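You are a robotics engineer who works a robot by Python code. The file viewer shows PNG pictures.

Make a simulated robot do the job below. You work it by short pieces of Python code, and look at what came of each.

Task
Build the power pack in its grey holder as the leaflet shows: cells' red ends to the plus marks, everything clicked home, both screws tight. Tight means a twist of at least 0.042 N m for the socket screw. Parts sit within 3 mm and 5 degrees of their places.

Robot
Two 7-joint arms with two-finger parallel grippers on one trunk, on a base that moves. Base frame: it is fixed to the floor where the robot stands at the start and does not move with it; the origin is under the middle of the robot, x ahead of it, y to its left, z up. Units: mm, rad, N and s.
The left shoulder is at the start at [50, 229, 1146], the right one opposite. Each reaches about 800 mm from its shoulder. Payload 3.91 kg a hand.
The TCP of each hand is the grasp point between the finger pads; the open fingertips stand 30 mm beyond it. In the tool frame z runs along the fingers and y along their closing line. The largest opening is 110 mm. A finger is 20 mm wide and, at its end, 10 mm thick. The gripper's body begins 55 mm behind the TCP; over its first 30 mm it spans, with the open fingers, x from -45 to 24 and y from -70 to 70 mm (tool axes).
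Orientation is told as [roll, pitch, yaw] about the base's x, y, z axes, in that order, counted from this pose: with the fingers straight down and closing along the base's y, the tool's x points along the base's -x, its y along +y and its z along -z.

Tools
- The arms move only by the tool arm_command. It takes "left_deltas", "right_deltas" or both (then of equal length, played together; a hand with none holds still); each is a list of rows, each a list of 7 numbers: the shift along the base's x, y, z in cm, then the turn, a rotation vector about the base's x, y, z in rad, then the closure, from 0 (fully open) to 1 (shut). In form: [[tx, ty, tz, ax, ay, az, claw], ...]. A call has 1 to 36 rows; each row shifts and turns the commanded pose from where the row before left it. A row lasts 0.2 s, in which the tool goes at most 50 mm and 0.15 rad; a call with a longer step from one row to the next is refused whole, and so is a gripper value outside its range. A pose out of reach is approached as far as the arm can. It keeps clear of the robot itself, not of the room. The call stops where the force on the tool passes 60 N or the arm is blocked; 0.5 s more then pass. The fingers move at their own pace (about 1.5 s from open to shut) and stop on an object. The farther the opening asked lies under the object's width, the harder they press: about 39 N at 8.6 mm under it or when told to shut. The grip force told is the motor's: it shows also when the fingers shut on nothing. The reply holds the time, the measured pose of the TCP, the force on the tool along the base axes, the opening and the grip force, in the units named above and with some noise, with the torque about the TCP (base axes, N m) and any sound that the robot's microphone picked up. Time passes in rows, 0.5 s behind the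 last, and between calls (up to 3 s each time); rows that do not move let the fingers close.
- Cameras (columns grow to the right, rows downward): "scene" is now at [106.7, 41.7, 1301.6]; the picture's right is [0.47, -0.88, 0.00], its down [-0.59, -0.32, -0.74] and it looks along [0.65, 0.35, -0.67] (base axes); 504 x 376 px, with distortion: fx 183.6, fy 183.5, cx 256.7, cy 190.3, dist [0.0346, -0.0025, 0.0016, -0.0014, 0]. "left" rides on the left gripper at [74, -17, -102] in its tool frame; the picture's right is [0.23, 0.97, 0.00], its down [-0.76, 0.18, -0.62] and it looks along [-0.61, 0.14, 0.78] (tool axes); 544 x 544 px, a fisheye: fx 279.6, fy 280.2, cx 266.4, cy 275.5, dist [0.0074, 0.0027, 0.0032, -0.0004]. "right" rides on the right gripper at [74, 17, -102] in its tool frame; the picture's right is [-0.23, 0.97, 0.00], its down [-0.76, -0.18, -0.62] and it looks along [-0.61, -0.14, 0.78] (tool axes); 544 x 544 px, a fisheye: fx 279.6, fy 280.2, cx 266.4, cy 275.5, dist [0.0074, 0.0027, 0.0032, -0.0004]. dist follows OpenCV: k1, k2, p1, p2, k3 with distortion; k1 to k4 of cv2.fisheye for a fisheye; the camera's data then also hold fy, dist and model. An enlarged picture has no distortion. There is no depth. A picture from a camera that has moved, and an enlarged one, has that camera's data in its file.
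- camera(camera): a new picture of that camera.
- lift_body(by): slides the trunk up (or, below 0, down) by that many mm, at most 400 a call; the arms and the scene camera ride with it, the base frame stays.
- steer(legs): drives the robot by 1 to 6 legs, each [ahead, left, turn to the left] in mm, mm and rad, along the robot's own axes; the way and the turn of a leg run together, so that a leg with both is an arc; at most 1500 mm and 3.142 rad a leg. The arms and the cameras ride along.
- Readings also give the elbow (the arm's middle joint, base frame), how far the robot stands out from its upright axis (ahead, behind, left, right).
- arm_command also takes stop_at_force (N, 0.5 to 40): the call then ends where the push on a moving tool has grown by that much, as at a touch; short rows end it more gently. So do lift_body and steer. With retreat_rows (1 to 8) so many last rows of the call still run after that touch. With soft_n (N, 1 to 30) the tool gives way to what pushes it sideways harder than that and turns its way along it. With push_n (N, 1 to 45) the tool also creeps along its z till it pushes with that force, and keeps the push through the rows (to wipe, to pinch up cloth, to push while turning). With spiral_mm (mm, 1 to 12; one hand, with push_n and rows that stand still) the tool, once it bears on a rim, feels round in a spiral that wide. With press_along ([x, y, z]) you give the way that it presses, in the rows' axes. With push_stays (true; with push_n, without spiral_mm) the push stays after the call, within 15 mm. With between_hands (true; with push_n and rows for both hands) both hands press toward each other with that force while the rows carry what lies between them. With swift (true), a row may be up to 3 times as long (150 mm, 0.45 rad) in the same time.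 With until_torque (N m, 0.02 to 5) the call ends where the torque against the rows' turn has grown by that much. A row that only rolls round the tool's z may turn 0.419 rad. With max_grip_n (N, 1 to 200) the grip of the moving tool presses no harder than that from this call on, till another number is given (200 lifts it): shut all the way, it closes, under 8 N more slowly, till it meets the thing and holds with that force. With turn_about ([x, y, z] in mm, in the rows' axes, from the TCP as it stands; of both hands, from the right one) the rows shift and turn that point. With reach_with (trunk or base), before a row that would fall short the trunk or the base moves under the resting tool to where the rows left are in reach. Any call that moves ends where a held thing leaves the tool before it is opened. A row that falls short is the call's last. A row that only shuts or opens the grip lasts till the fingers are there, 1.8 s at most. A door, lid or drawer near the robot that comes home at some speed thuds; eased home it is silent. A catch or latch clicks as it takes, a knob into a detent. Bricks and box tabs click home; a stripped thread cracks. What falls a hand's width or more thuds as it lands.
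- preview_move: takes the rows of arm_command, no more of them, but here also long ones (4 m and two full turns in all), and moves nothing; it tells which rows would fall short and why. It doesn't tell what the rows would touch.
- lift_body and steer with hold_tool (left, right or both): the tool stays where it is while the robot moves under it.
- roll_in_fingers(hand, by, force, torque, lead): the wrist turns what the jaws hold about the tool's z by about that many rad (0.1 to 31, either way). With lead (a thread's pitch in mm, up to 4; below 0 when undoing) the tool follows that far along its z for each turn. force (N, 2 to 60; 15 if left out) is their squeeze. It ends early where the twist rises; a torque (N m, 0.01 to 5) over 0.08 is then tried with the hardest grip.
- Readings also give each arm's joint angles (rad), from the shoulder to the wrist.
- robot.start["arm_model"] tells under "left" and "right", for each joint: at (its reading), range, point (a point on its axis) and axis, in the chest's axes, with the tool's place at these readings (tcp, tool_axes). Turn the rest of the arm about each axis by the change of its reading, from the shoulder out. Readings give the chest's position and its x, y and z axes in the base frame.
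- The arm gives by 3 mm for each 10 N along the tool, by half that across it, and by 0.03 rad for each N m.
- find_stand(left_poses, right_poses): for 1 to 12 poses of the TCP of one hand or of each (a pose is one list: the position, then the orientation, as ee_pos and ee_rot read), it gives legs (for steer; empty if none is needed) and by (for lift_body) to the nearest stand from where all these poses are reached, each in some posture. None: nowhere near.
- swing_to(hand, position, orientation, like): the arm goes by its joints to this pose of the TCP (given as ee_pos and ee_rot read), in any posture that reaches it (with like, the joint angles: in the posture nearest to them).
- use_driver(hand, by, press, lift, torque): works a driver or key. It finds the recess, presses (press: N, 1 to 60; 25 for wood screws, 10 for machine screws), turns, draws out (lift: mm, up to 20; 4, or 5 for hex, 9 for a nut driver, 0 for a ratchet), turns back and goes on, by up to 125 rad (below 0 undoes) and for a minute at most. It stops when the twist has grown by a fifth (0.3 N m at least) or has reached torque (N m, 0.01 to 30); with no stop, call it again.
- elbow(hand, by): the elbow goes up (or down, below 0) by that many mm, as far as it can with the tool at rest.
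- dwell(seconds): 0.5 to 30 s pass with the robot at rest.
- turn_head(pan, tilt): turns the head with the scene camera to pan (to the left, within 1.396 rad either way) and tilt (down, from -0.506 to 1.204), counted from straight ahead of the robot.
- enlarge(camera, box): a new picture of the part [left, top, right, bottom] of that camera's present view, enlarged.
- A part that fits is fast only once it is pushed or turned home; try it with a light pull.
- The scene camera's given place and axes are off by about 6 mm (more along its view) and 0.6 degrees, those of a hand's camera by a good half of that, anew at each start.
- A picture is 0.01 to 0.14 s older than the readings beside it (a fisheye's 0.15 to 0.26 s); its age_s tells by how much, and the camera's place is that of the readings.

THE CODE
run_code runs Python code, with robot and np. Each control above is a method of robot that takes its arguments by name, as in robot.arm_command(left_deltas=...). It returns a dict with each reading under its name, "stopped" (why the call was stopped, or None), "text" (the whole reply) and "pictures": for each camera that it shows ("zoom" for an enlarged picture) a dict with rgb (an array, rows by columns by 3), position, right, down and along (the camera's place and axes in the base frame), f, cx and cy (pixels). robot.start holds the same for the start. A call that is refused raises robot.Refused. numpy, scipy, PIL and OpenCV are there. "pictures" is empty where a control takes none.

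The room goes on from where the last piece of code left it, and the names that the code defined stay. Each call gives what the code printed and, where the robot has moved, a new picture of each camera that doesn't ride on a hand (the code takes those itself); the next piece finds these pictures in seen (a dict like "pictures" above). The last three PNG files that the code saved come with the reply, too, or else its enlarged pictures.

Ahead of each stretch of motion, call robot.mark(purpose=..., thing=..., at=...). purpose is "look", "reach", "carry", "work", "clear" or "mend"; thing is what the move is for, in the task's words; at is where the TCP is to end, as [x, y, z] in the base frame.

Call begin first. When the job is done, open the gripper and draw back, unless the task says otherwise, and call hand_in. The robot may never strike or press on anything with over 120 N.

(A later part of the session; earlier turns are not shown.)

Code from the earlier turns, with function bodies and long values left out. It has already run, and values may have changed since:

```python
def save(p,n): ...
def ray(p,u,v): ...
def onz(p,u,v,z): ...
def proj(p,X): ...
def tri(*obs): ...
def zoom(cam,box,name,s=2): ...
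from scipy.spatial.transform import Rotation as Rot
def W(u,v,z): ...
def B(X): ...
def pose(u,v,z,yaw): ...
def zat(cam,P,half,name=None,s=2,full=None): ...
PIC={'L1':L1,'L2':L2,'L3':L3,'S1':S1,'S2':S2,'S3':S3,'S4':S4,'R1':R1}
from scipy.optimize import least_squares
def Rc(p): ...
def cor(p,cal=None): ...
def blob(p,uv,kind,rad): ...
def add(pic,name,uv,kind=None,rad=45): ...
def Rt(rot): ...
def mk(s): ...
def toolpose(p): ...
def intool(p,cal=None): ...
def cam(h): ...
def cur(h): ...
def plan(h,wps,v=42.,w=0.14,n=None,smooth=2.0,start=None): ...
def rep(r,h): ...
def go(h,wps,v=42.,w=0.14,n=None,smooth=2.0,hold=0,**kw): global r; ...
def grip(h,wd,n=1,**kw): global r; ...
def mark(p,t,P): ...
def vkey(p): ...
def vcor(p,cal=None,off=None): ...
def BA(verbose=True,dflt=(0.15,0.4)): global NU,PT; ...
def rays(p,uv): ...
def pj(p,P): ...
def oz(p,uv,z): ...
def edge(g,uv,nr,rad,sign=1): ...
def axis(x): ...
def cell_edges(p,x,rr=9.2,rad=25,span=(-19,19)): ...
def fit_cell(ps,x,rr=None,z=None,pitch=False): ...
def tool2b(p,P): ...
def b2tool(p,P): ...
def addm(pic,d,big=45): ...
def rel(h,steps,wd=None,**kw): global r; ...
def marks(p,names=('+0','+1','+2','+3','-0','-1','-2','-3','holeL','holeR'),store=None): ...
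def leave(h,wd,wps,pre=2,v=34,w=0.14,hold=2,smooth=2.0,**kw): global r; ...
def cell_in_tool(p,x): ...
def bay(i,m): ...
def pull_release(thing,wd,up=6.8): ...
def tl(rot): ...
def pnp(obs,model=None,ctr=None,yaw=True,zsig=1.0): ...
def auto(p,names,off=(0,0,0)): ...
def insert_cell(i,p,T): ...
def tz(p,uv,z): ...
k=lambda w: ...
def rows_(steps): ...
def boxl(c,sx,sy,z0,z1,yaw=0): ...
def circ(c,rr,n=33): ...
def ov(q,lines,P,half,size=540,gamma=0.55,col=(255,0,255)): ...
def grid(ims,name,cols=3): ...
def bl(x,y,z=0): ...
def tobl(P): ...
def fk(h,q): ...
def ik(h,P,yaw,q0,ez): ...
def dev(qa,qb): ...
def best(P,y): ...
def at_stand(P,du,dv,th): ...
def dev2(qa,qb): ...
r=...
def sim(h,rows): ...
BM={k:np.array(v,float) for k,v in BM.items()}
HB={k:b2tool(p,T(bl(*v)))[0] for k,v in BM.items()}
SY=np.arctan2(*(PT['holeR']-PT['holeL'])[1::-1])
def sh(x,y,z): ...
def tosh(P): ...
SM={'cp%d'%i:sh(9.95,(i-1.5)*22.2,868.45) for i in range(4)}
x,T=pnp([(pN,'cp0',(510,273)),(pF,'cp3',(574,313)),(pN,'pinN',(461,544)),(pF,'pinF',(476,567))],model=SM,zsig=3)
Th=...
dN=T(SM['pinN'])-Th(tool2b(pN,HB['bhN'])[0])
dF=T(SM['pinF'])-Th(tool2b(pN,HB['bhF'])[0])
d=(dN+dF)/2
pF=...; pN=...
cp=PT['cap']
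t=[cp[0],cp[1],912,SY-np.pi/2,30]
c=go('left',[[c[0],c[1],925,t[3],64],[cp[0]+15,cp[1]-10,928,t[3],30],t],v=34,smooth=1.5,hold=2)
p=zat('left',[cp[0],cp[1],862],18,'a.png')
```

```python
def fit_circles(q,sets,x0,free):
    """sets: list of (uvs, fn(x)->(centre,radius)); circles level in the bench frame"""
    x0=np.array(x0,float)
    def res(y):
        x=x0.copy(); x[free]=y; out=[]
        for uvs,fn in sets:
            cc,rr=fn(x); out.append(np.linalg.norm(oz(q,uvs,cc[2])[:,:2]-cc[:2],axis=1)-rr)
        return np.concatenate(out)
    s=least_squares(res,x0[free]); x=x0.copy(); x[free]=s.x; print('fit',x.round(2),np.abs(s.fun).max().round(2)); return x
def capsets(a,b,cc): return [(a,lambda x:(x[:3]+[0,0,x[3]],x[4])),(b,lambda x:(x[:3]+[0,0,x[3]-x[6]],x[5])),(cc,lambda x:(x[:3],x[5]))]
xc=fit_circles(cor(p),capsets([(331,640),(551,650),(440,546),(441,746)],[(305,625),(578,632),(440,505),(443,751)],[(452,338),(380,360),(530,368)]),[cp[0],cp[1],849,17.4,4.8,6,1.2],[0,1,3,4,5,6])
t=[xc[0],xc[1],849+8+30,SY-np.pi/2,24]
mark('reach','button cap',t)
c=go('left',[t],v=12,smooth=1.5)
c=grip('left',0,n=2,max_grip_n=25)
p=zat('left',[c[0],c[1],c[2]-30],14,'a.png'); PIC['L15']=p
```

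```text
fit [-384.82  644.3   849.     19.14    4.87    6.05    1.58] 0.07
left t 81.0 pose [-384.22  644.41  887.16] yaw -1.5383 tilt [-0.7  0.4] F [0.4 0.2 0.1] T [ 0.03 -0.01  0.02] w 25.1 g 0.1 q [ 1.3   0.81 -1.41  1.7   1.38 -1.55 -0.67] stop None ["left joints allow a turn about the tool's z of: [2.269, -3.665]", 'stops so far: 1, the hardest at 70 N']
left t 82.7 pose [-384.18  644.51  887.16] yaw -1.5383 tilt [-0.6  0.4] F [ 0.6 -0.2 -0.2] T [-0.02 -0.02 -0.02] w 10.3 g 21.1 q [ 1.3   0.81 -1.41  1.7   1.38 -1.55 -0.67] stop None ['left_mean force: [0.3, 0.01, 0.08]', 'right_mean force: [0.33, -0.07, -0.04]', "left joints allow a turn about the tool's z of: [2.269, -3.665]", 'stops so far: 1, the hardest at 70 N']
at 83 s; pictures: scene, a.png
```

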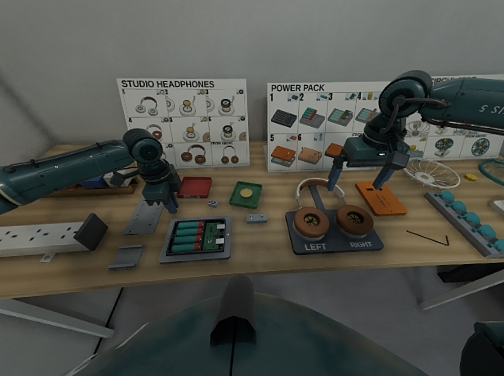

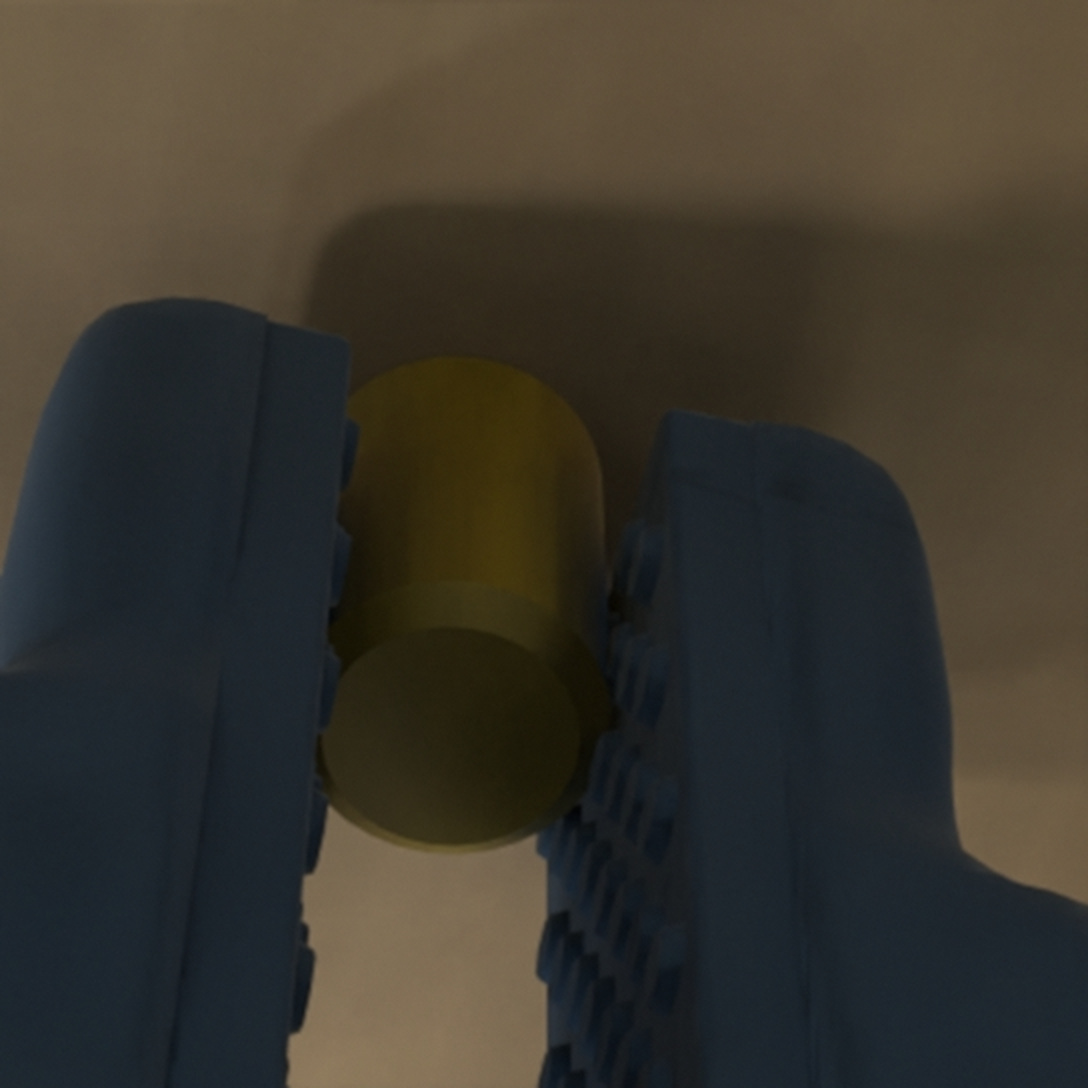

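```python
xc2=fit_circles(cor(p),capsets([(323,735),(579,738),(450,628),(451,845)],[(450,581),(451,854),(380,594),(530,600)],[(463,356),(380,377),(560,392),(600,465)]),[cp[0],cp[1],849,19,4.8,6,1.5],[0,1,3,4,5,6])
HC=b2tool(p,xc2[:3])[0]; print(HC)
def sb(x,y,z=0): return sh(36.1+x,y,861.4+z)
t=sb(-4+HC[0],-19-HC[1],8.5+16+HC[2]); t=[*t,SY-np.pi/2,0]
mark('carry','button cap',[t[0],t[1],t[2]-20])
c=go('left',[[c[0],c[1],925,c[3],0],[t[0]-12,t[1]+10,932,t[3],0],t],v=30,hold=2)
p=zoom('left',[130,100,390,360],'a.png'); p['cam']='left'; PIC['L16']=p
pz=zat('left',sb(-4,-19,16),14,'b.png'); PIC['L16z']=pz
pr_=zoom('right',[470,50,544,150],'c.png'); pr_['cam']='right'
```

```text
fit [-384.33  644.5   849.     19.39    4.8     6.04    1.24] 0.08
[ 0.138  0.018 38.162]
left t 85.0 pose [-261.67  529.78  922.73] yaw -1.5270 tilt [3.8 6.2] F [-0.8 -0.2  0.7] T [-0.    0.02 -0.02] w 10.3 g 20.8 q [ 1.34  0.62 -1.43  2.09  1.4  -1.67 -0.08] stop None ['left_mean force: [0.01, 0.27, -0.18]', 'right_mean force: [-0.07, 0.01, -0.15]', "left joints allow a turn about the tool's z of: [2.793, -3.142]", 'stops so far: 1, the hardest at 70 N']
at 85 s; pictures: scene, a.png, b.png, c.png
```

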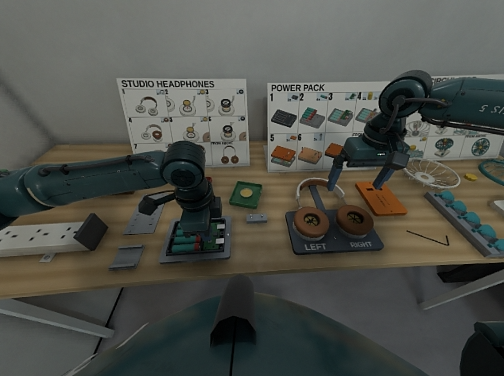

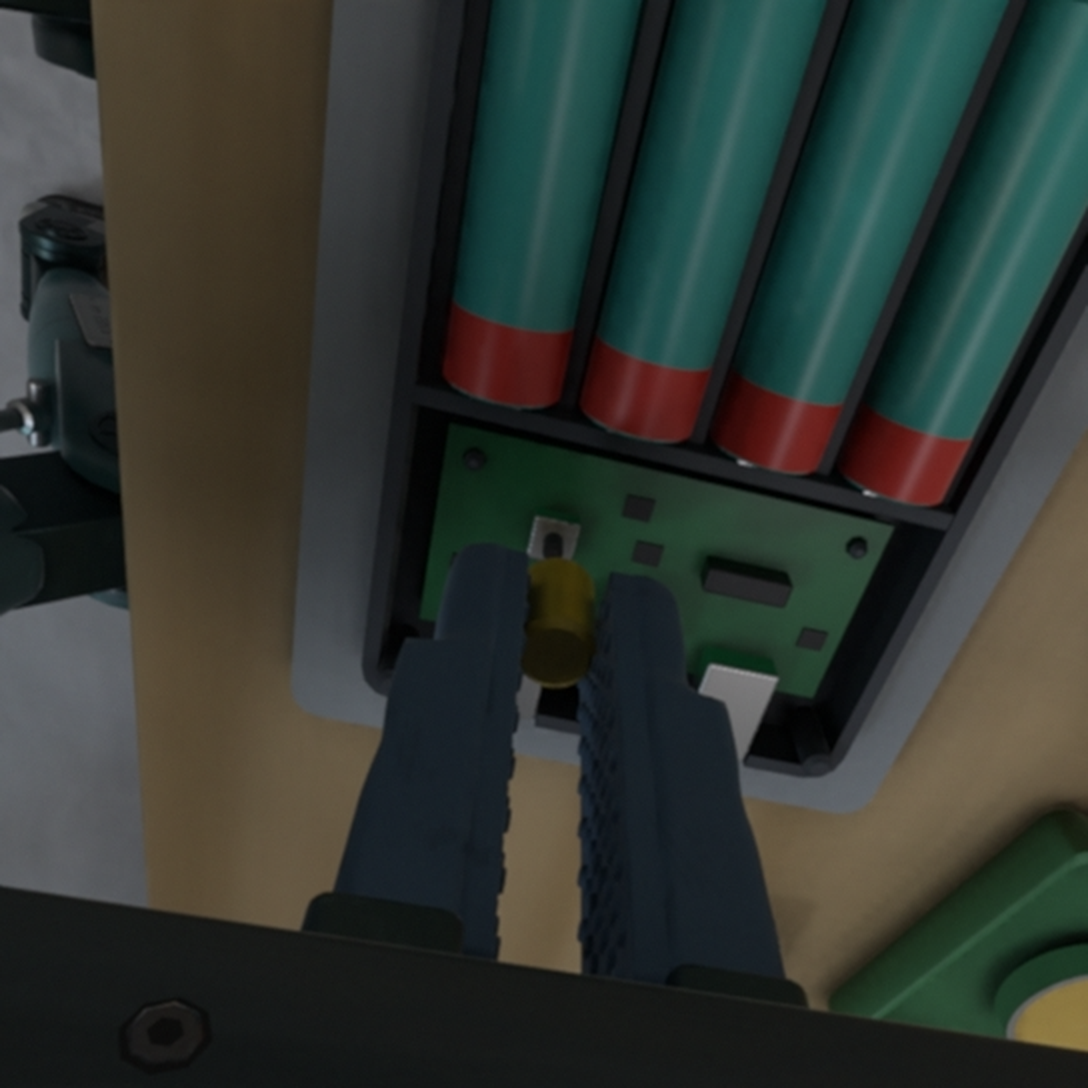

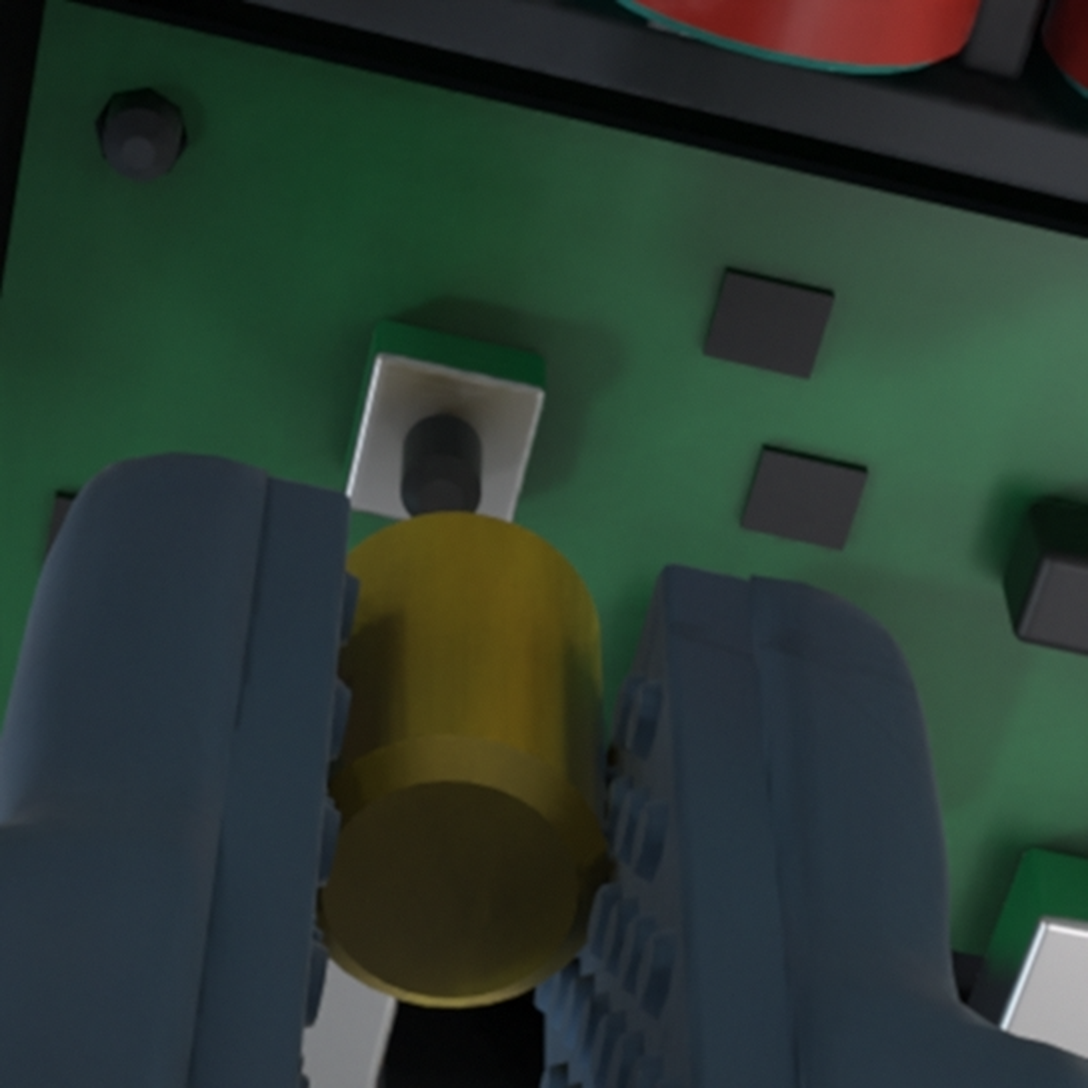

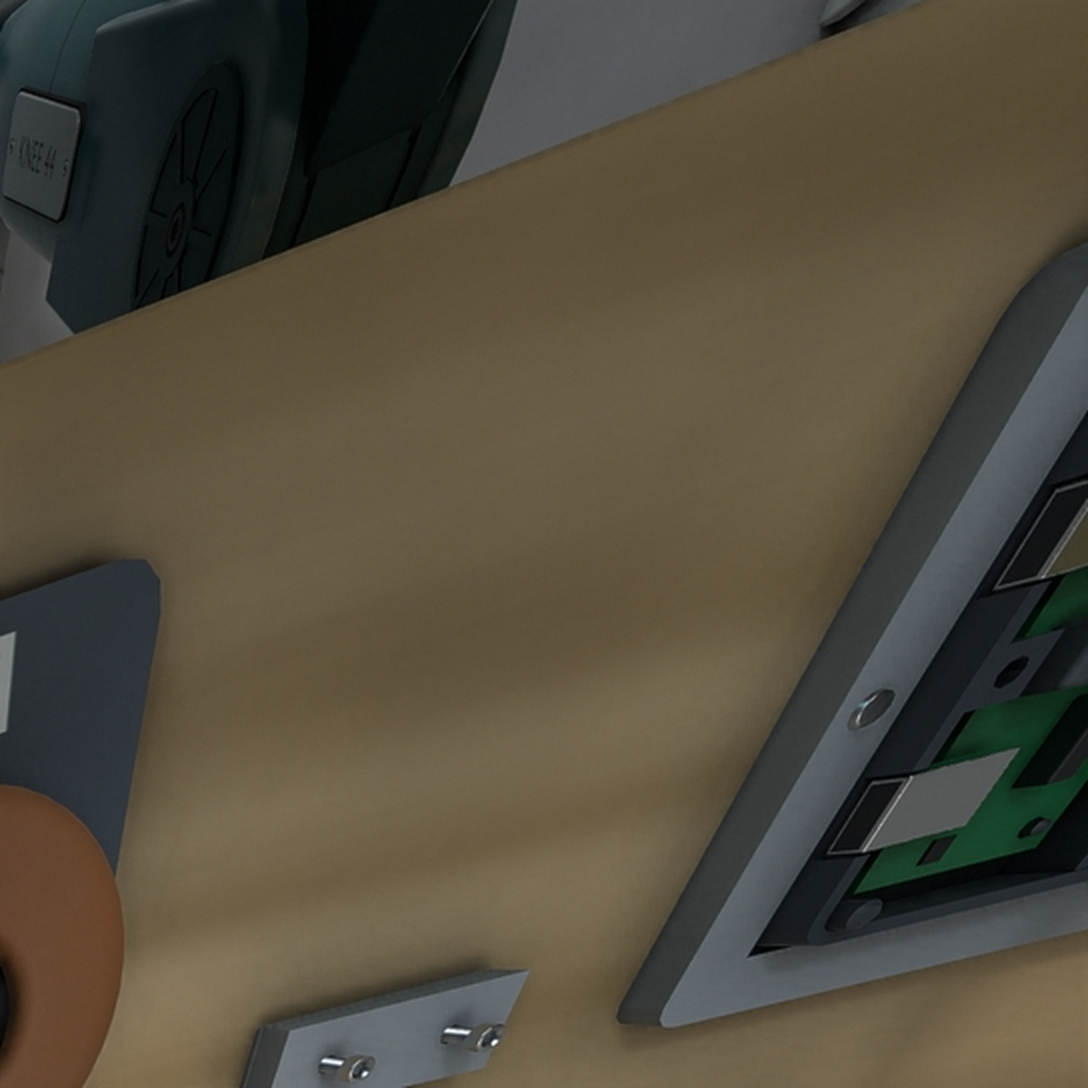

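```python
BM.update(s1=np.array([-7.8,-22.8,3.7]),s2=np.array([-7.8,-15.2,3.7]),s3=np.array([-.2,-22.8,3.7]),s4=np.array([-.2,-15.2,3.7]))
SB={k:sb(*v) for k,v in BM.items()}; SB.update(SM)
x,T=pnp([(p,'bFL',(893,525)),(p,'bFR',(815,697)),(p,'bNR',(419,618)),(p,'uF2',(709,663)),(p,'uF3',(779,677)),(pz,'bNL',(46,0)),(pz,'bhN',(142,132)),(pz,'s1',(378,353)),(pz,'s2',(546,391)),(pz,'s3',(343,507)),(pz,'pinN',(136,152))],model=SB,zsig=3)
print(T(SB['sw']),tool2b(p,HC),pj(cor(pz),T(SB['sw'])))
cb=tool2b(p,HC)[0]
L=[circ(T(sb(-4,-19,z)),rr) for z,rr in((3.7,1.8),(8.5,1.0),(7.7,1.8))]+[circ(cb,6.04),circ(tool2b(p,HC-[0,0,19.39])[0],4.8)]
grid([ov(cor(pz),L,cb,16,size=900,gamma=.6)],'a.png',1)
```

```text
pnp [-0.76 -1.42  0.73  7.8 ] +- [0.14 0.04 0.31 1.81] {'bFL': [0.8, 0.6], 'bFR': [-2.3, -0.7], 'bNR': [1.4, 0.2], 'uF2': [1.7, 1.1], 'uF3': [-0.8, 0.6], 'bNL': [-0.3, -2.7], 'bhN': [-1.2, 1.1], 's1': [0.6, 1.7], 's2': [-3.9, -0.6], 's3': [2.4, -2.1], 'pinN': [0.5, 0.4]}
[-261.737  528.973  870.629] [[-262.045  529.936  884.566]] [[441.068 495.074]]
at 85 s; pictures: a.png
```

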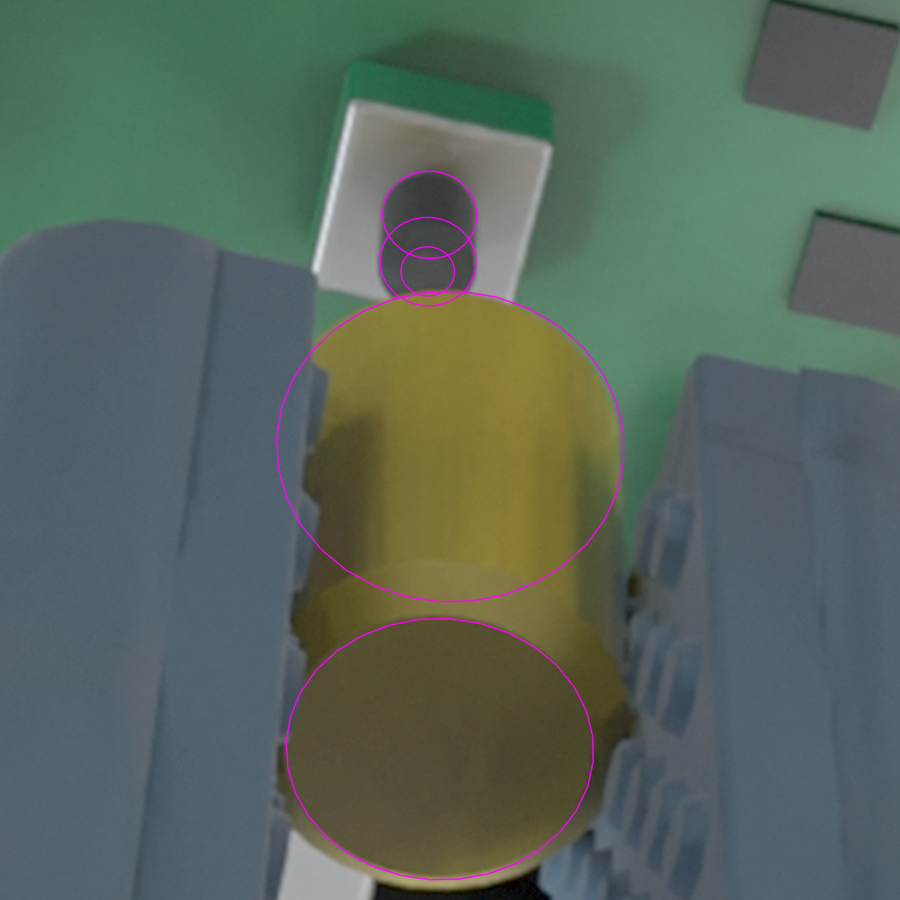

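```python
HC=HC+[0.3,-0.06,-0.55]
d=T(SB['sw'])-tool2b(p,HC)[0]; print(d)
mark('carry','button cap',c[:3]+d-[0,0,4])
c=rel('left',[(d[0],d[1],-4),(0,0,d[2]+1.5+4+3),(0,0,-3),(0,0,0),(0,0,0)])
p=zoom('left',[130,100,390,360],'a.png'); p['cam']='left'
pz=zat('left',sb(-4,-19,4),14,'b.png')
```

```text
[  0.602  -0.889 -14.489]
left t 86.5 pose [-259.15  529.16  909.62] yaw -1.5276 tilt [3.6 4.8] F [0.1 0.5 0. ] T [-0.04 -0.02  0.  ] w 10.3 g 20.4 q [ 1.31  0.61 -1.45  2.09  1.37 -1.66 -0.08] stop None ['left_mean force: [-0.02, 0.48, -0.2]', 'right_mean force: [0.07, -0.32, 0.14]', "left joints allow a turn about the tool's z of: [2.793, -3.142]", 'stops so far: 1, the hardest at 70 N']
at 86 s; pictures: scene, a.png, b.png
```

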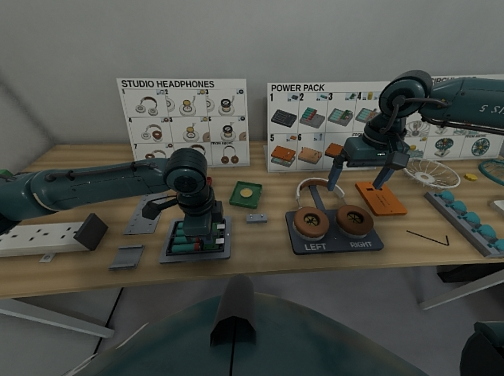

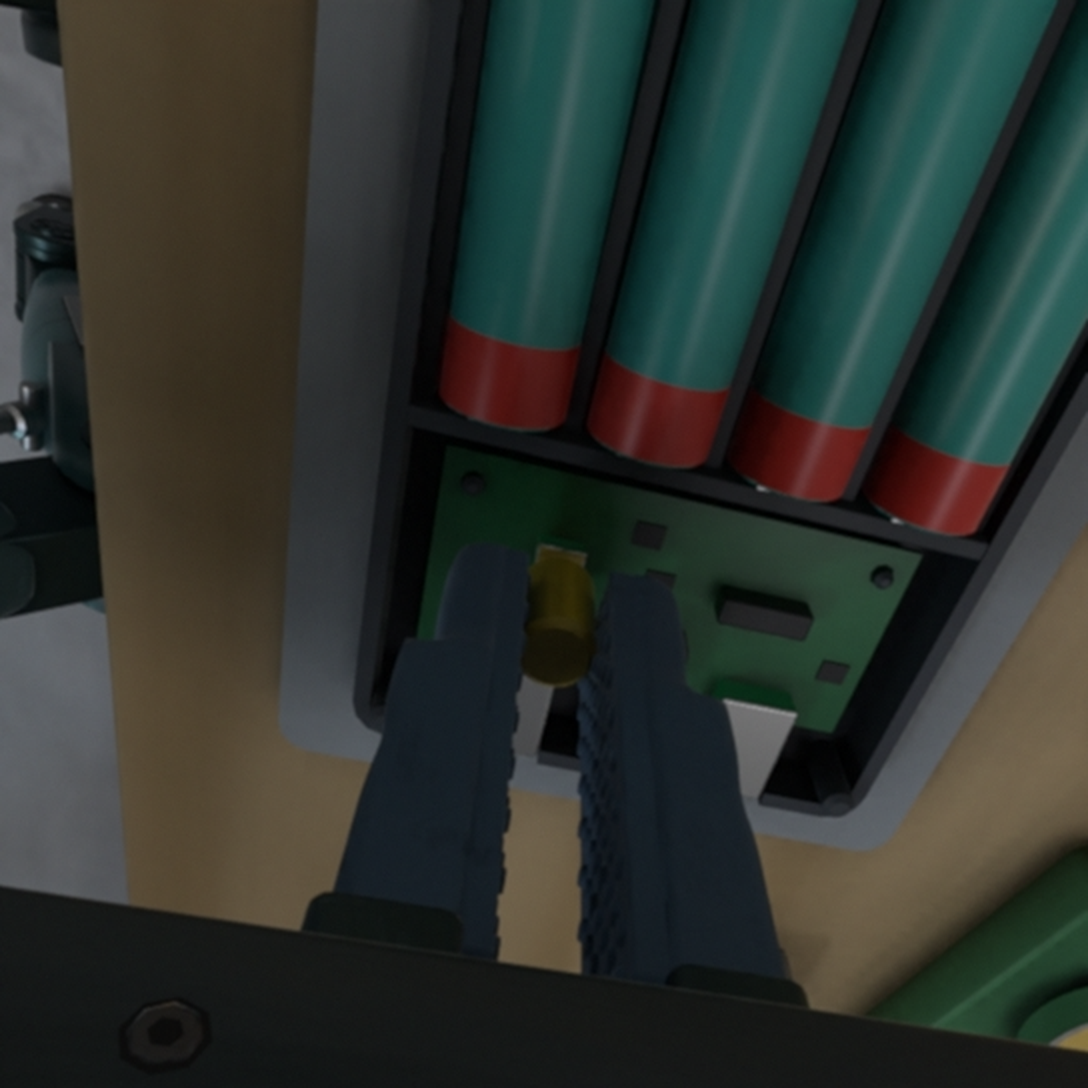

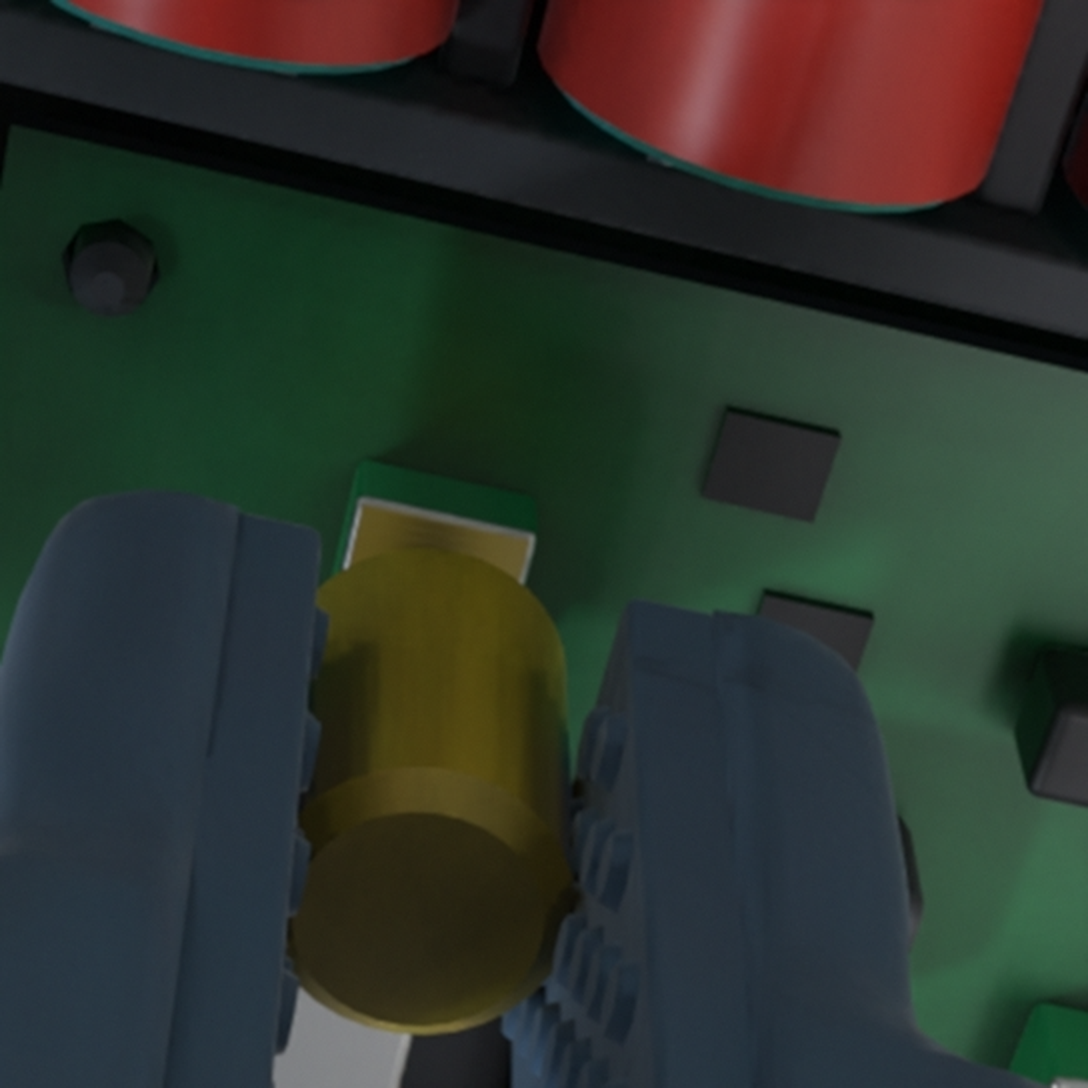

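```python
x,T=pnp([(p,'bFL',(921,553)),(p,'bFR',(833,733)),(p,'uF3',(797,712)),(pz,'bNL',(10,125)),(pz,'bhN',(111,265)),(pz,'s1',(358,497)),(pz,'s2',(536,535)),(pz,'pinN',(106,288))],model=SB,zsig=3)
d=T(SB['sw'])-tool2b(p,HC)[0]; print(d)
if np.abs(d[:2]).max()<1.2:
    mark('work','button cap',c[:3]+d-[0,0,4])
    c=rel('left',[(d[0],d[1],-.3)]+[(0,0,-1.5)]*6+[(0,0,0)]*2,stop_at_force=18)
    p=zoom('left',[130,100,390,360],'a.png'); p['cam']='left'
    pz=zat('left',sb(-4,-19,4),14,'b.png')
```

```text
pnp [ 0.58 -1.4   0.62  7.25] +- [0.11 0.03 0.25 1.5 ] {'bFL': [1.2, 0.1], 'bFR': [-0.6, -2.6], 'uF3': [0.0, 0.9], 'bNL': [0.1, -0.2], 'bhN': [-0.3, 0.8], 's1': [3.1, 0.7], 's2': [-2.9, -0.5], 'pinN': [0.1, -0.6]}
[-0.623 -0.21  -1.494]
left t 88.8 pose [-260.67  529.86  902.9 ] yaw -1.5291 tilt [1.8 1.8] F [-0.5 -1.1  6.4] T [-0.05  0.02  0.01] w 10.3 g 21.1 q [ 1.3   0.62 -1.45  2.09  1.36 -1.64 -0.09] stop None ['left_mean force: [-0.97, -1.15, 7.07]', 'right_mean force: [0.25, 0.07, -0.06]', "left joints allow a turn about the tool's z of: [2.967, -3.142]", 'heard: snap', 'stops so far: 1, the hardest at 70 N']
at 89 s; pictures: scene, a.png, b.png
```

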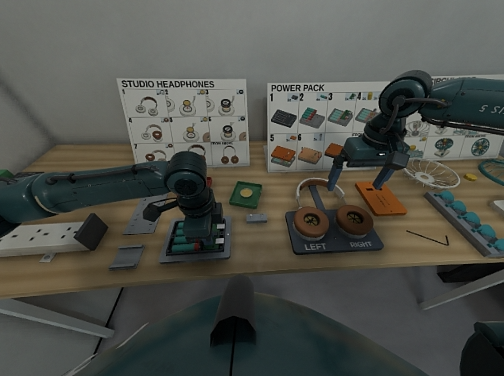

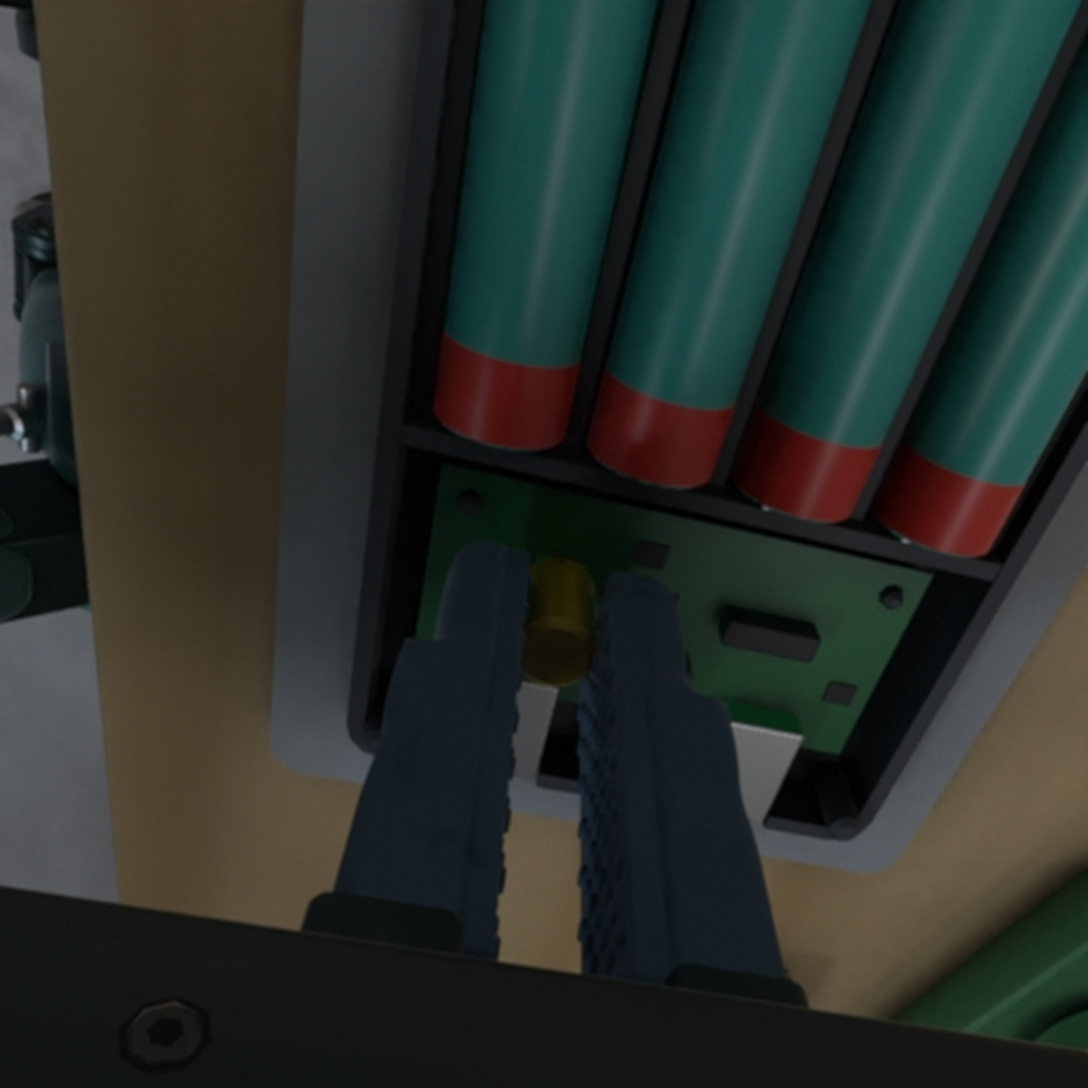

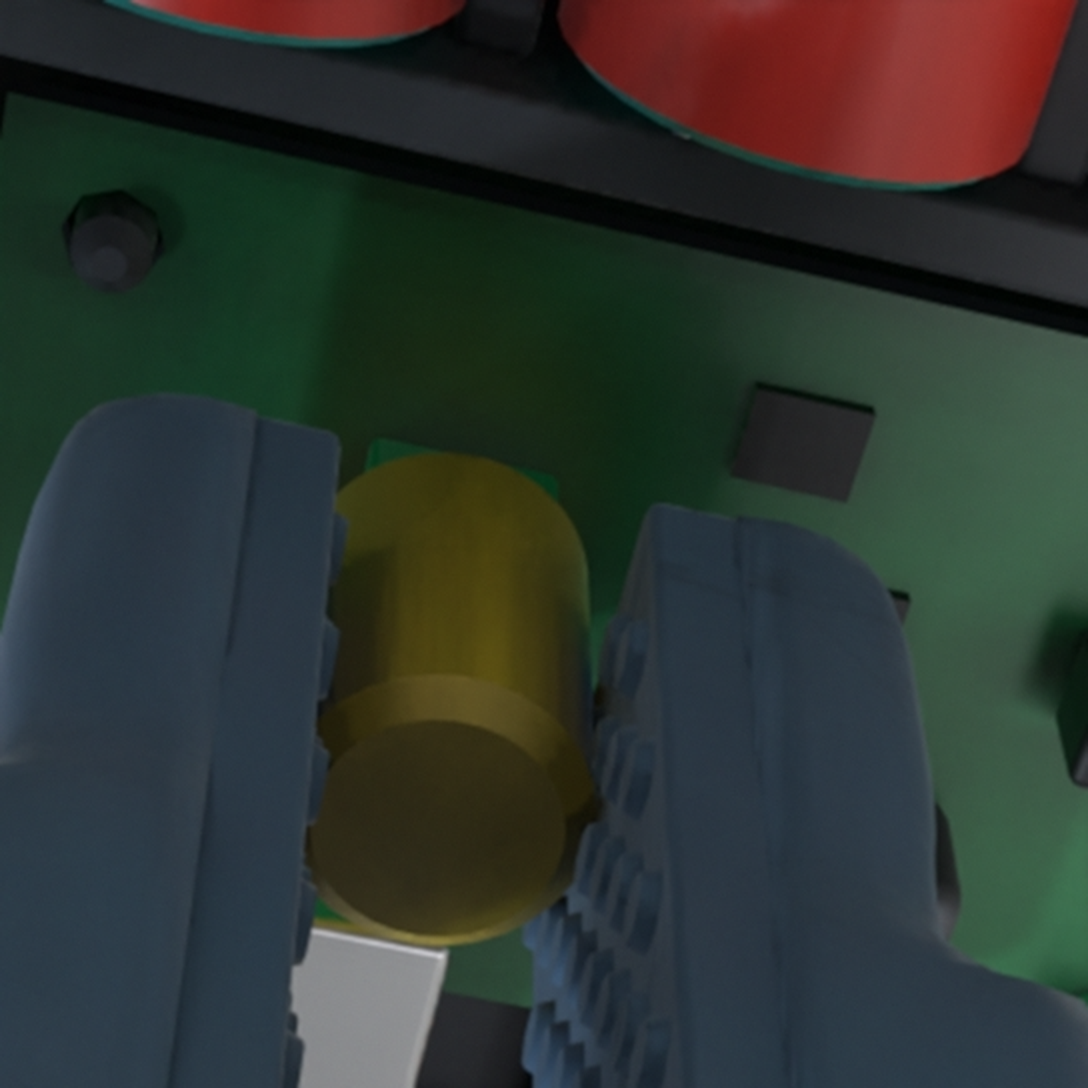

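```python
DC=oz(vcor(PIC['S4shell']),[(549,71),(651,93),(626,135),(524,111)],864.9); print(DC)
e=(DC[1]-DC[0]+DC[2]-DC[3]); DY=np.arctan2(e[1],e[0]); dc=PT['disp']; print(DY,DC.mean(0),dc,np.linalg.norm(e)/2)
c,f=pull_release('button cap',22,up=4.0)
t=[dc[0],dc[1],912,DY-np.pi/2,28]
mark('reach','display',[dc[0],dc[1],889])
c=go('left',[[c[0],c[1],930,c[3],22],[dc[0],dc[1]-14,930,t[3],28],t],v=32,smooth=1.5,hold=2)
p=zat('left',[dc[0],dc[1],860],18,'a.png'); PIC['L17']=p
PIC['S5shell']=zat('scene',(-265,548,868),45,'c.png')
```

```text
[[-280.834  672.036  864.9  ]
 [-256.096  664.578  864.9  ]
 [-260.38   651.878  864.9  ]
 [-284.848  659.737  864.9  ]]
-0.30177486784088886 [-270.539  662.057  864.9  ] [-271.255  663.771  864.848] 25.767127167922645
left t 90.1 pose [-261.44  530.21  904.24] yaw -1.5292 tilt [3.7 0.5] F [ 0.   0.3 -2.8] T [-0.03 -0.04 -0.03] w 10.3 g 20.6 q [ 1.3   0.62 -1.45  2.09  1.35 -1.64 -0.09] stop None ['left_mean force: [0.26, -0.29, -1.72]', 'right_mean force: [-0.11, 0.05, -0.16]', "left joints allow a turn about the tool's z of: [2.967, -3.142]", 'stops so far: 1, the hardest at 70 N']
left t 90.6 pose [-261.21  530.35  904.84] yaw -1.5283 tilt [ 3.1 -2.5] F [ 0.7  0.1 -1.1] T [-0.03 -0.01  0.  ] w 21.5 g 0.0 q [ 1.3   0.62 -1.45  2.09  1.36 -1.64 -0.09] stop None ['left_mean force: [0.03, -0.03, -0.43]', 'right_mean force: [0.16, 0.59, 0.16]', "left joints allow a turn about the tool's z of: [2.967, -3.142]", 'stops so far: 1, the hardest at 70 N']
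left t 92.6 pose [-272.12  662.26  913.21] yaw -1.8773 tilt [-3.5  5.4] F [ 0.5 -0.8  0.2] T [0. 0. 0.] w 25.8 g 0.0 q [ 1.38  0.49 -1.44  1.55  1.4  -1.61 -0.84] stop None ['left_mean force: [0.25, 0.0, -0.42]', 'right_mean force: [-0.09, 0.07, 0.32]', "left joints allow a turn about the tool's z of: [2.094, -4.014]", 'stops so far: 1, the hardest at 70 N']
at 93 s; pictures: scene, a.png, c.png
```

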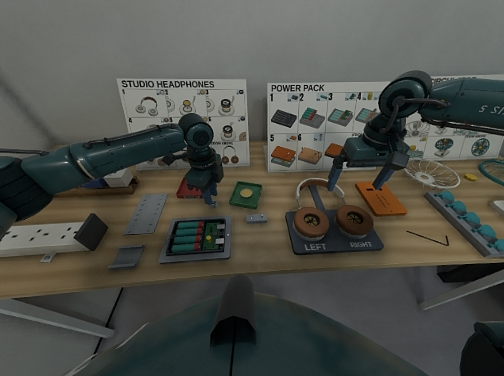

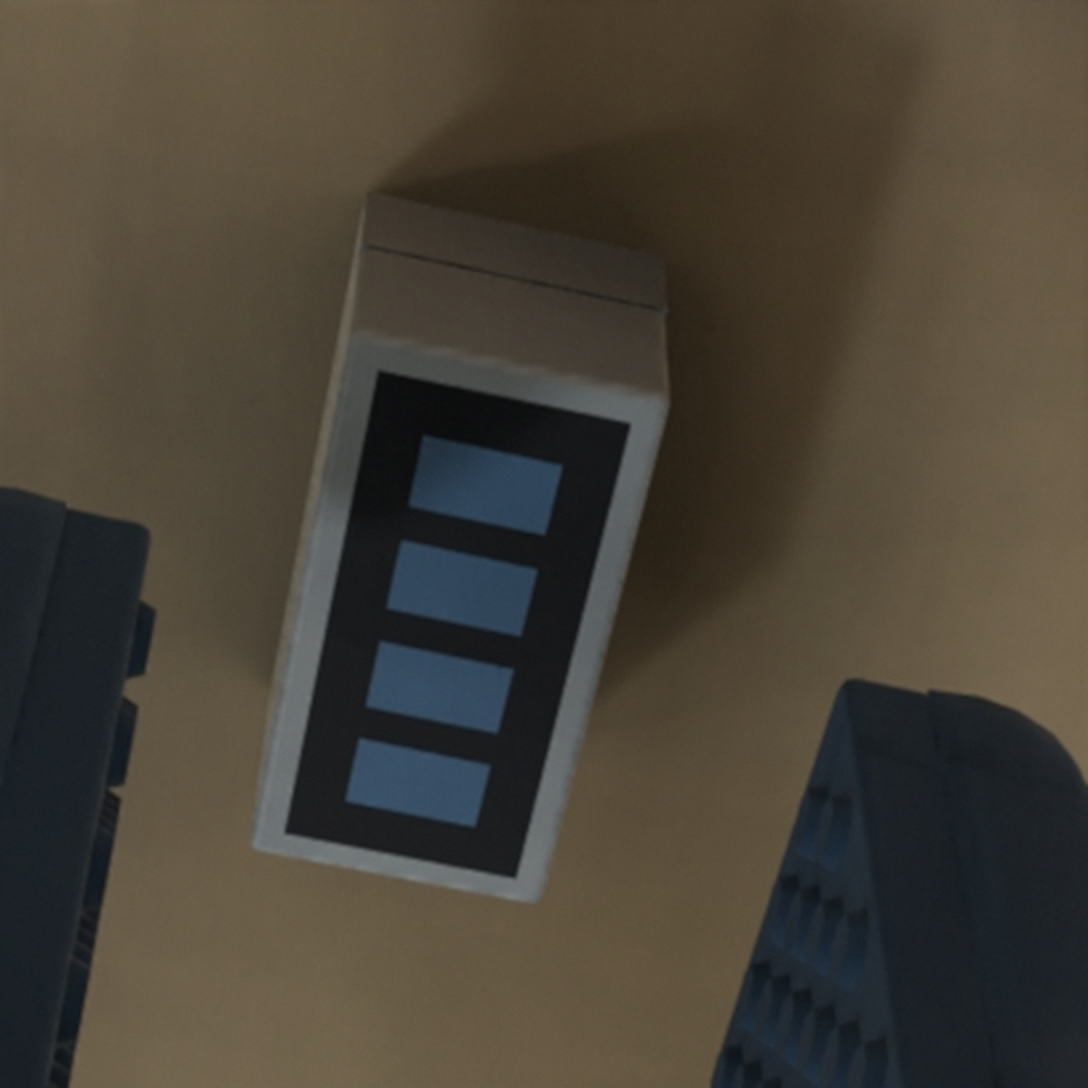

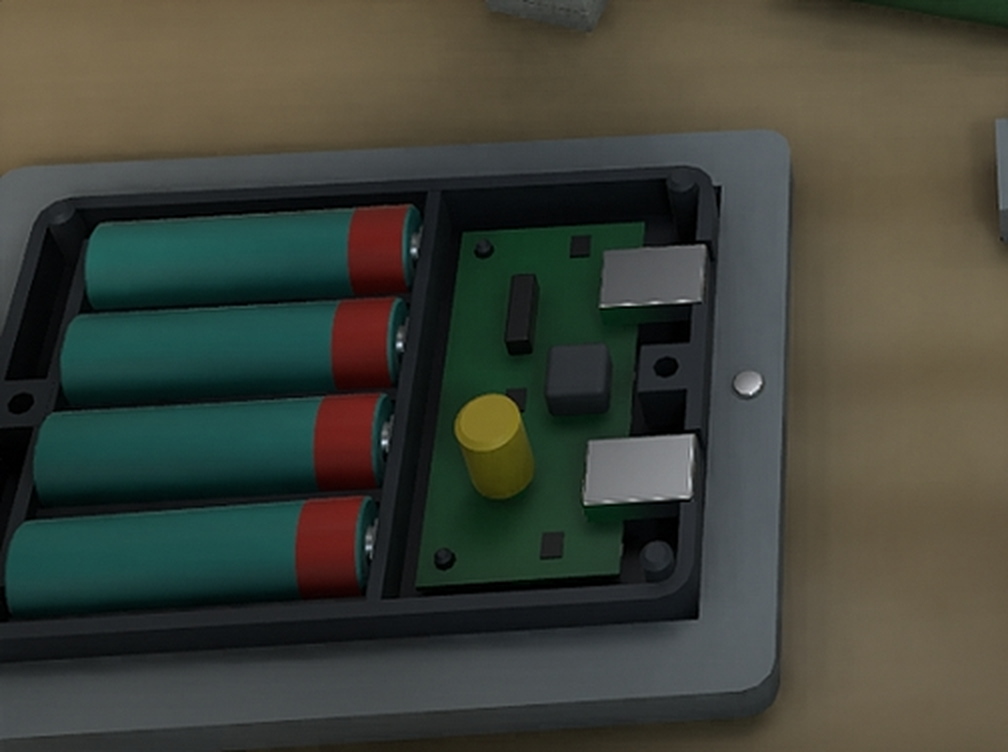

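```python
def fit_disp(p,win,bot,x0,free):
    q=cor(p); x0=np.array(x0,float)
    def pts(x):
        R=Rot.from_rotvec([0,0,x[3]]); a,b,h,A,Bb=x[4:9]
        return x[:3]+R.apply([[-a,-b,h],[-a,b,h],[a,b,h],[a,-b,h],[-a-A,-b-A,0],[-a-A,b+A,0]])
    def res(y):
        x=x0.copy(); x[free]=y; return (pj(q,pts(x))[:4+len(bot)]-np.array(win+bot)).ravel()
    s=least_squares(res,x0[free]); x=x0.copy(); x[free]=s.x; print('disp',x.round(3),s.fun.round(1)); return x
xd=fit_disp(p,[(378,371),(631,424),(517,879),(284,833)],[(368,192),(666,256)],[dc[0],dc[1],849.4,DY,11.5,5.5,16,1.5,0],[0,1,3,4,5,6,7])
t=[xd[0],xd[1],849.4+9.6+30,xd[3]-np.pi/2,24]
mark('reach','display',t)
c=go('left',[t],v=12,smooth=1.5)
c=grip('left',0,n=2,max_grip_n=30)
p=zat('left',[c[0],c[1],c[2]-30],17,'a.png'); PIC['L18']=p
```

```text
disp [-271.399  661.72   849.4     -0.292   11.654    5.587   16.279    1.515    0.   ] [ 1.1 -0.3  1.2  0.4 -0.2 -0.4  0.4  0.5 -1.4 -0.7 -1.3  0.6]
left t 93.9 pose [-270.26  661.9   886.56] yaw -1.8608 tilt [ 5.4 -1.1] F [-0.6 -0.5  0.5] T [-0.01  0.    0.  ] w 23.3 g 0.1 q [ 1.34  0.49 -1.46  1.55  1.36 -1.56 -0.82] stop None ["left joints allow a turn about the tool's z of: [2.094, -4.014]", 'stops so far: 1, the hardest at 70 N']
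left t 94.8 pose [-270.17  661.87  886.46] yaw -1.8607 tilt [ 5.5 -1.1] F [-0.2  0.4 -0.1] T [ 0.03 -0.01 -0.03] w 13.1 g 26.1 q [ 1.34  0.49 -1.46  1.55  1.36 -1.56 -0.82] stop None ['left_mean force: [-0.05, -0.2, -0.13]', 'right_mean force: [-0.2, -0.03, 0.17]', "left joints allow a turn about the tool's z of: [2.094, -4.014]", 'stops so far: 1, the hardest at 70 N']
at 95 s; pictures: scene, a.png
```

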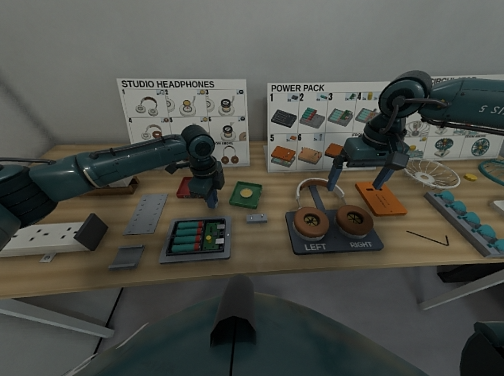

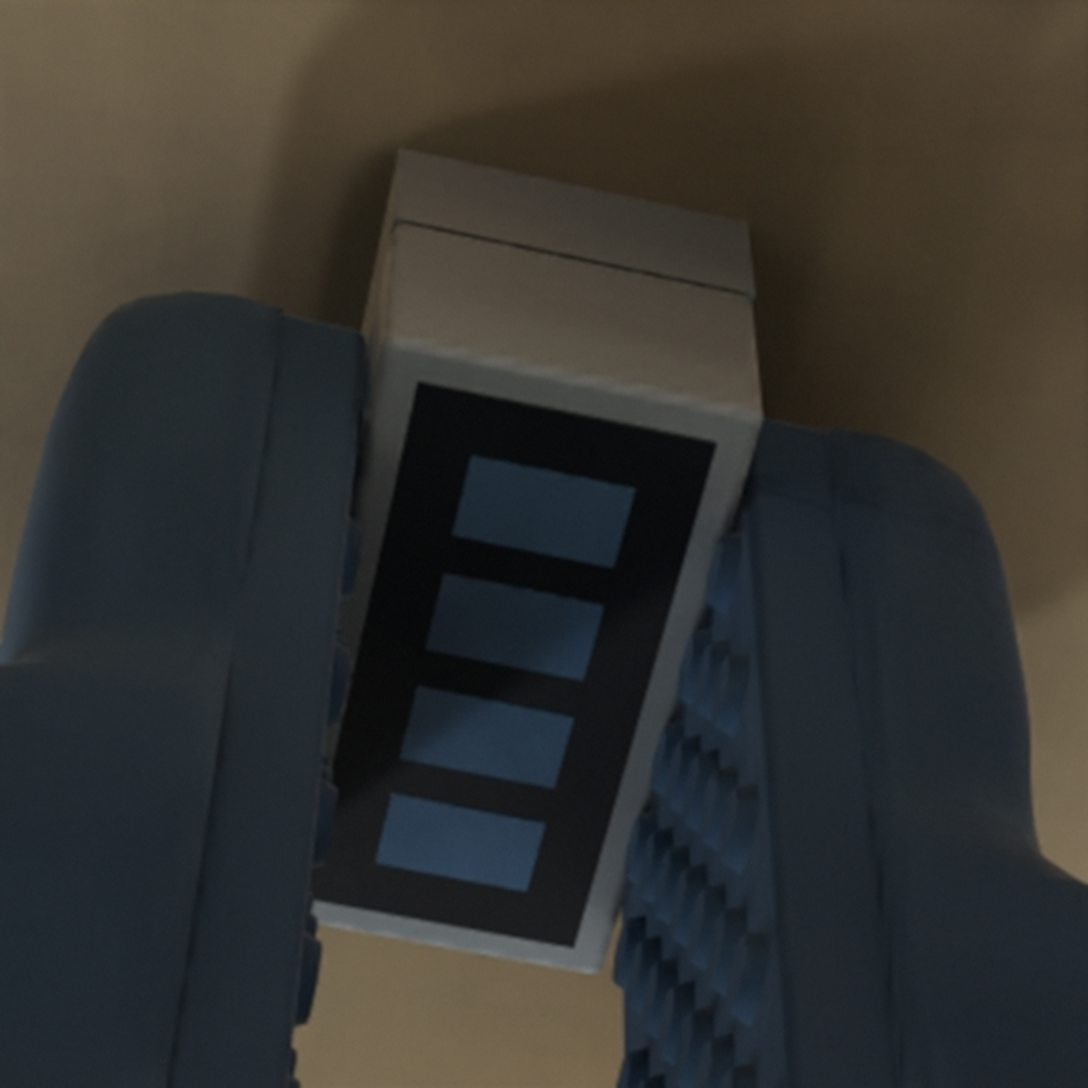

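```python
DM={'w0':(-11.5,-5.5,16.1),'w1':(-11.5,5.5,16.1),'w2':(11.5,5.5,16.1),'b0':(-13,-7,0),'b1':(-13,7,0),'o':(0,0,0),'x':(10,0,0)}
mod={k:np.array([c[0],c[1],849.4])+Rot.from_rotvec([0,0,c[3]+np.pi/2]).apply(v) for k,v in DM.items()}
x,T=pnp([(p,'w0',(417,381)),(p,'w1',(717,442)),(p,'w2',(573,948)),(p,'b0',(400,149)),(p,'b1',(749,223))],model=mod,zsig=5)
HD={k:b2tool(p,T(v))[0] for k,v in mod.items()}; print(HD['o'],HD['x']-HD['o'])
t=sb(-4+HD['o'][1],17+HD['o'][0],5+13+HD['o'][2]); t=[*t,SY+0.006,0]
mark('carry','display',[t[0],t[1],t[2]-18])
c=go('left',[[c[0],c[1],922,c[3],0],[t[0],t[1]+12,932,t[3]-.05,0],t],v=30,w=0.145,hold=2)
p=zoom('left',[130,100,390,360],'a.png'); p['cam']='left'; PIC['L19']=p
pz=zat('left',sb(-4,12,22),20,'b.png')
```

```text
pnp [-1.45  0.29  0.18  4.73] +- [0.11 0.02 0.2  1.8 ] {'w0': [0.4, 0.4], 'w1': [-0.4, 1.3], 'w2': [0.3, -0.2], 'b0': [-0.1, -1.7], 'b1': [-0.2, -0.2]}
[ 1.443 -0.309 36.876] [-10.      0.047  -0.005]
left t 98.7 pose [-262.39  569.43  917.55] yaw 0.0414 tilt [-0.8  0.5] F [-0.1 -0.1 -0.3] T [ 0.01 -0.    0.01] w 13.0 g 26.4 q [ 1.27  0.59 -1.35  1.95  1.36 -1.71  1.35] stop None ['left_mean force: [-0.38, 0.2, -0.23]', 'right_mean force: [-0.31, 0.11, 0.04]', "left joints allow a turn about the tool's z of: [4.363, -1.745]", 'stops so far: 1, the hardest at 70 N']
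at 99 s; pictures: scene, a.png, b.png
```

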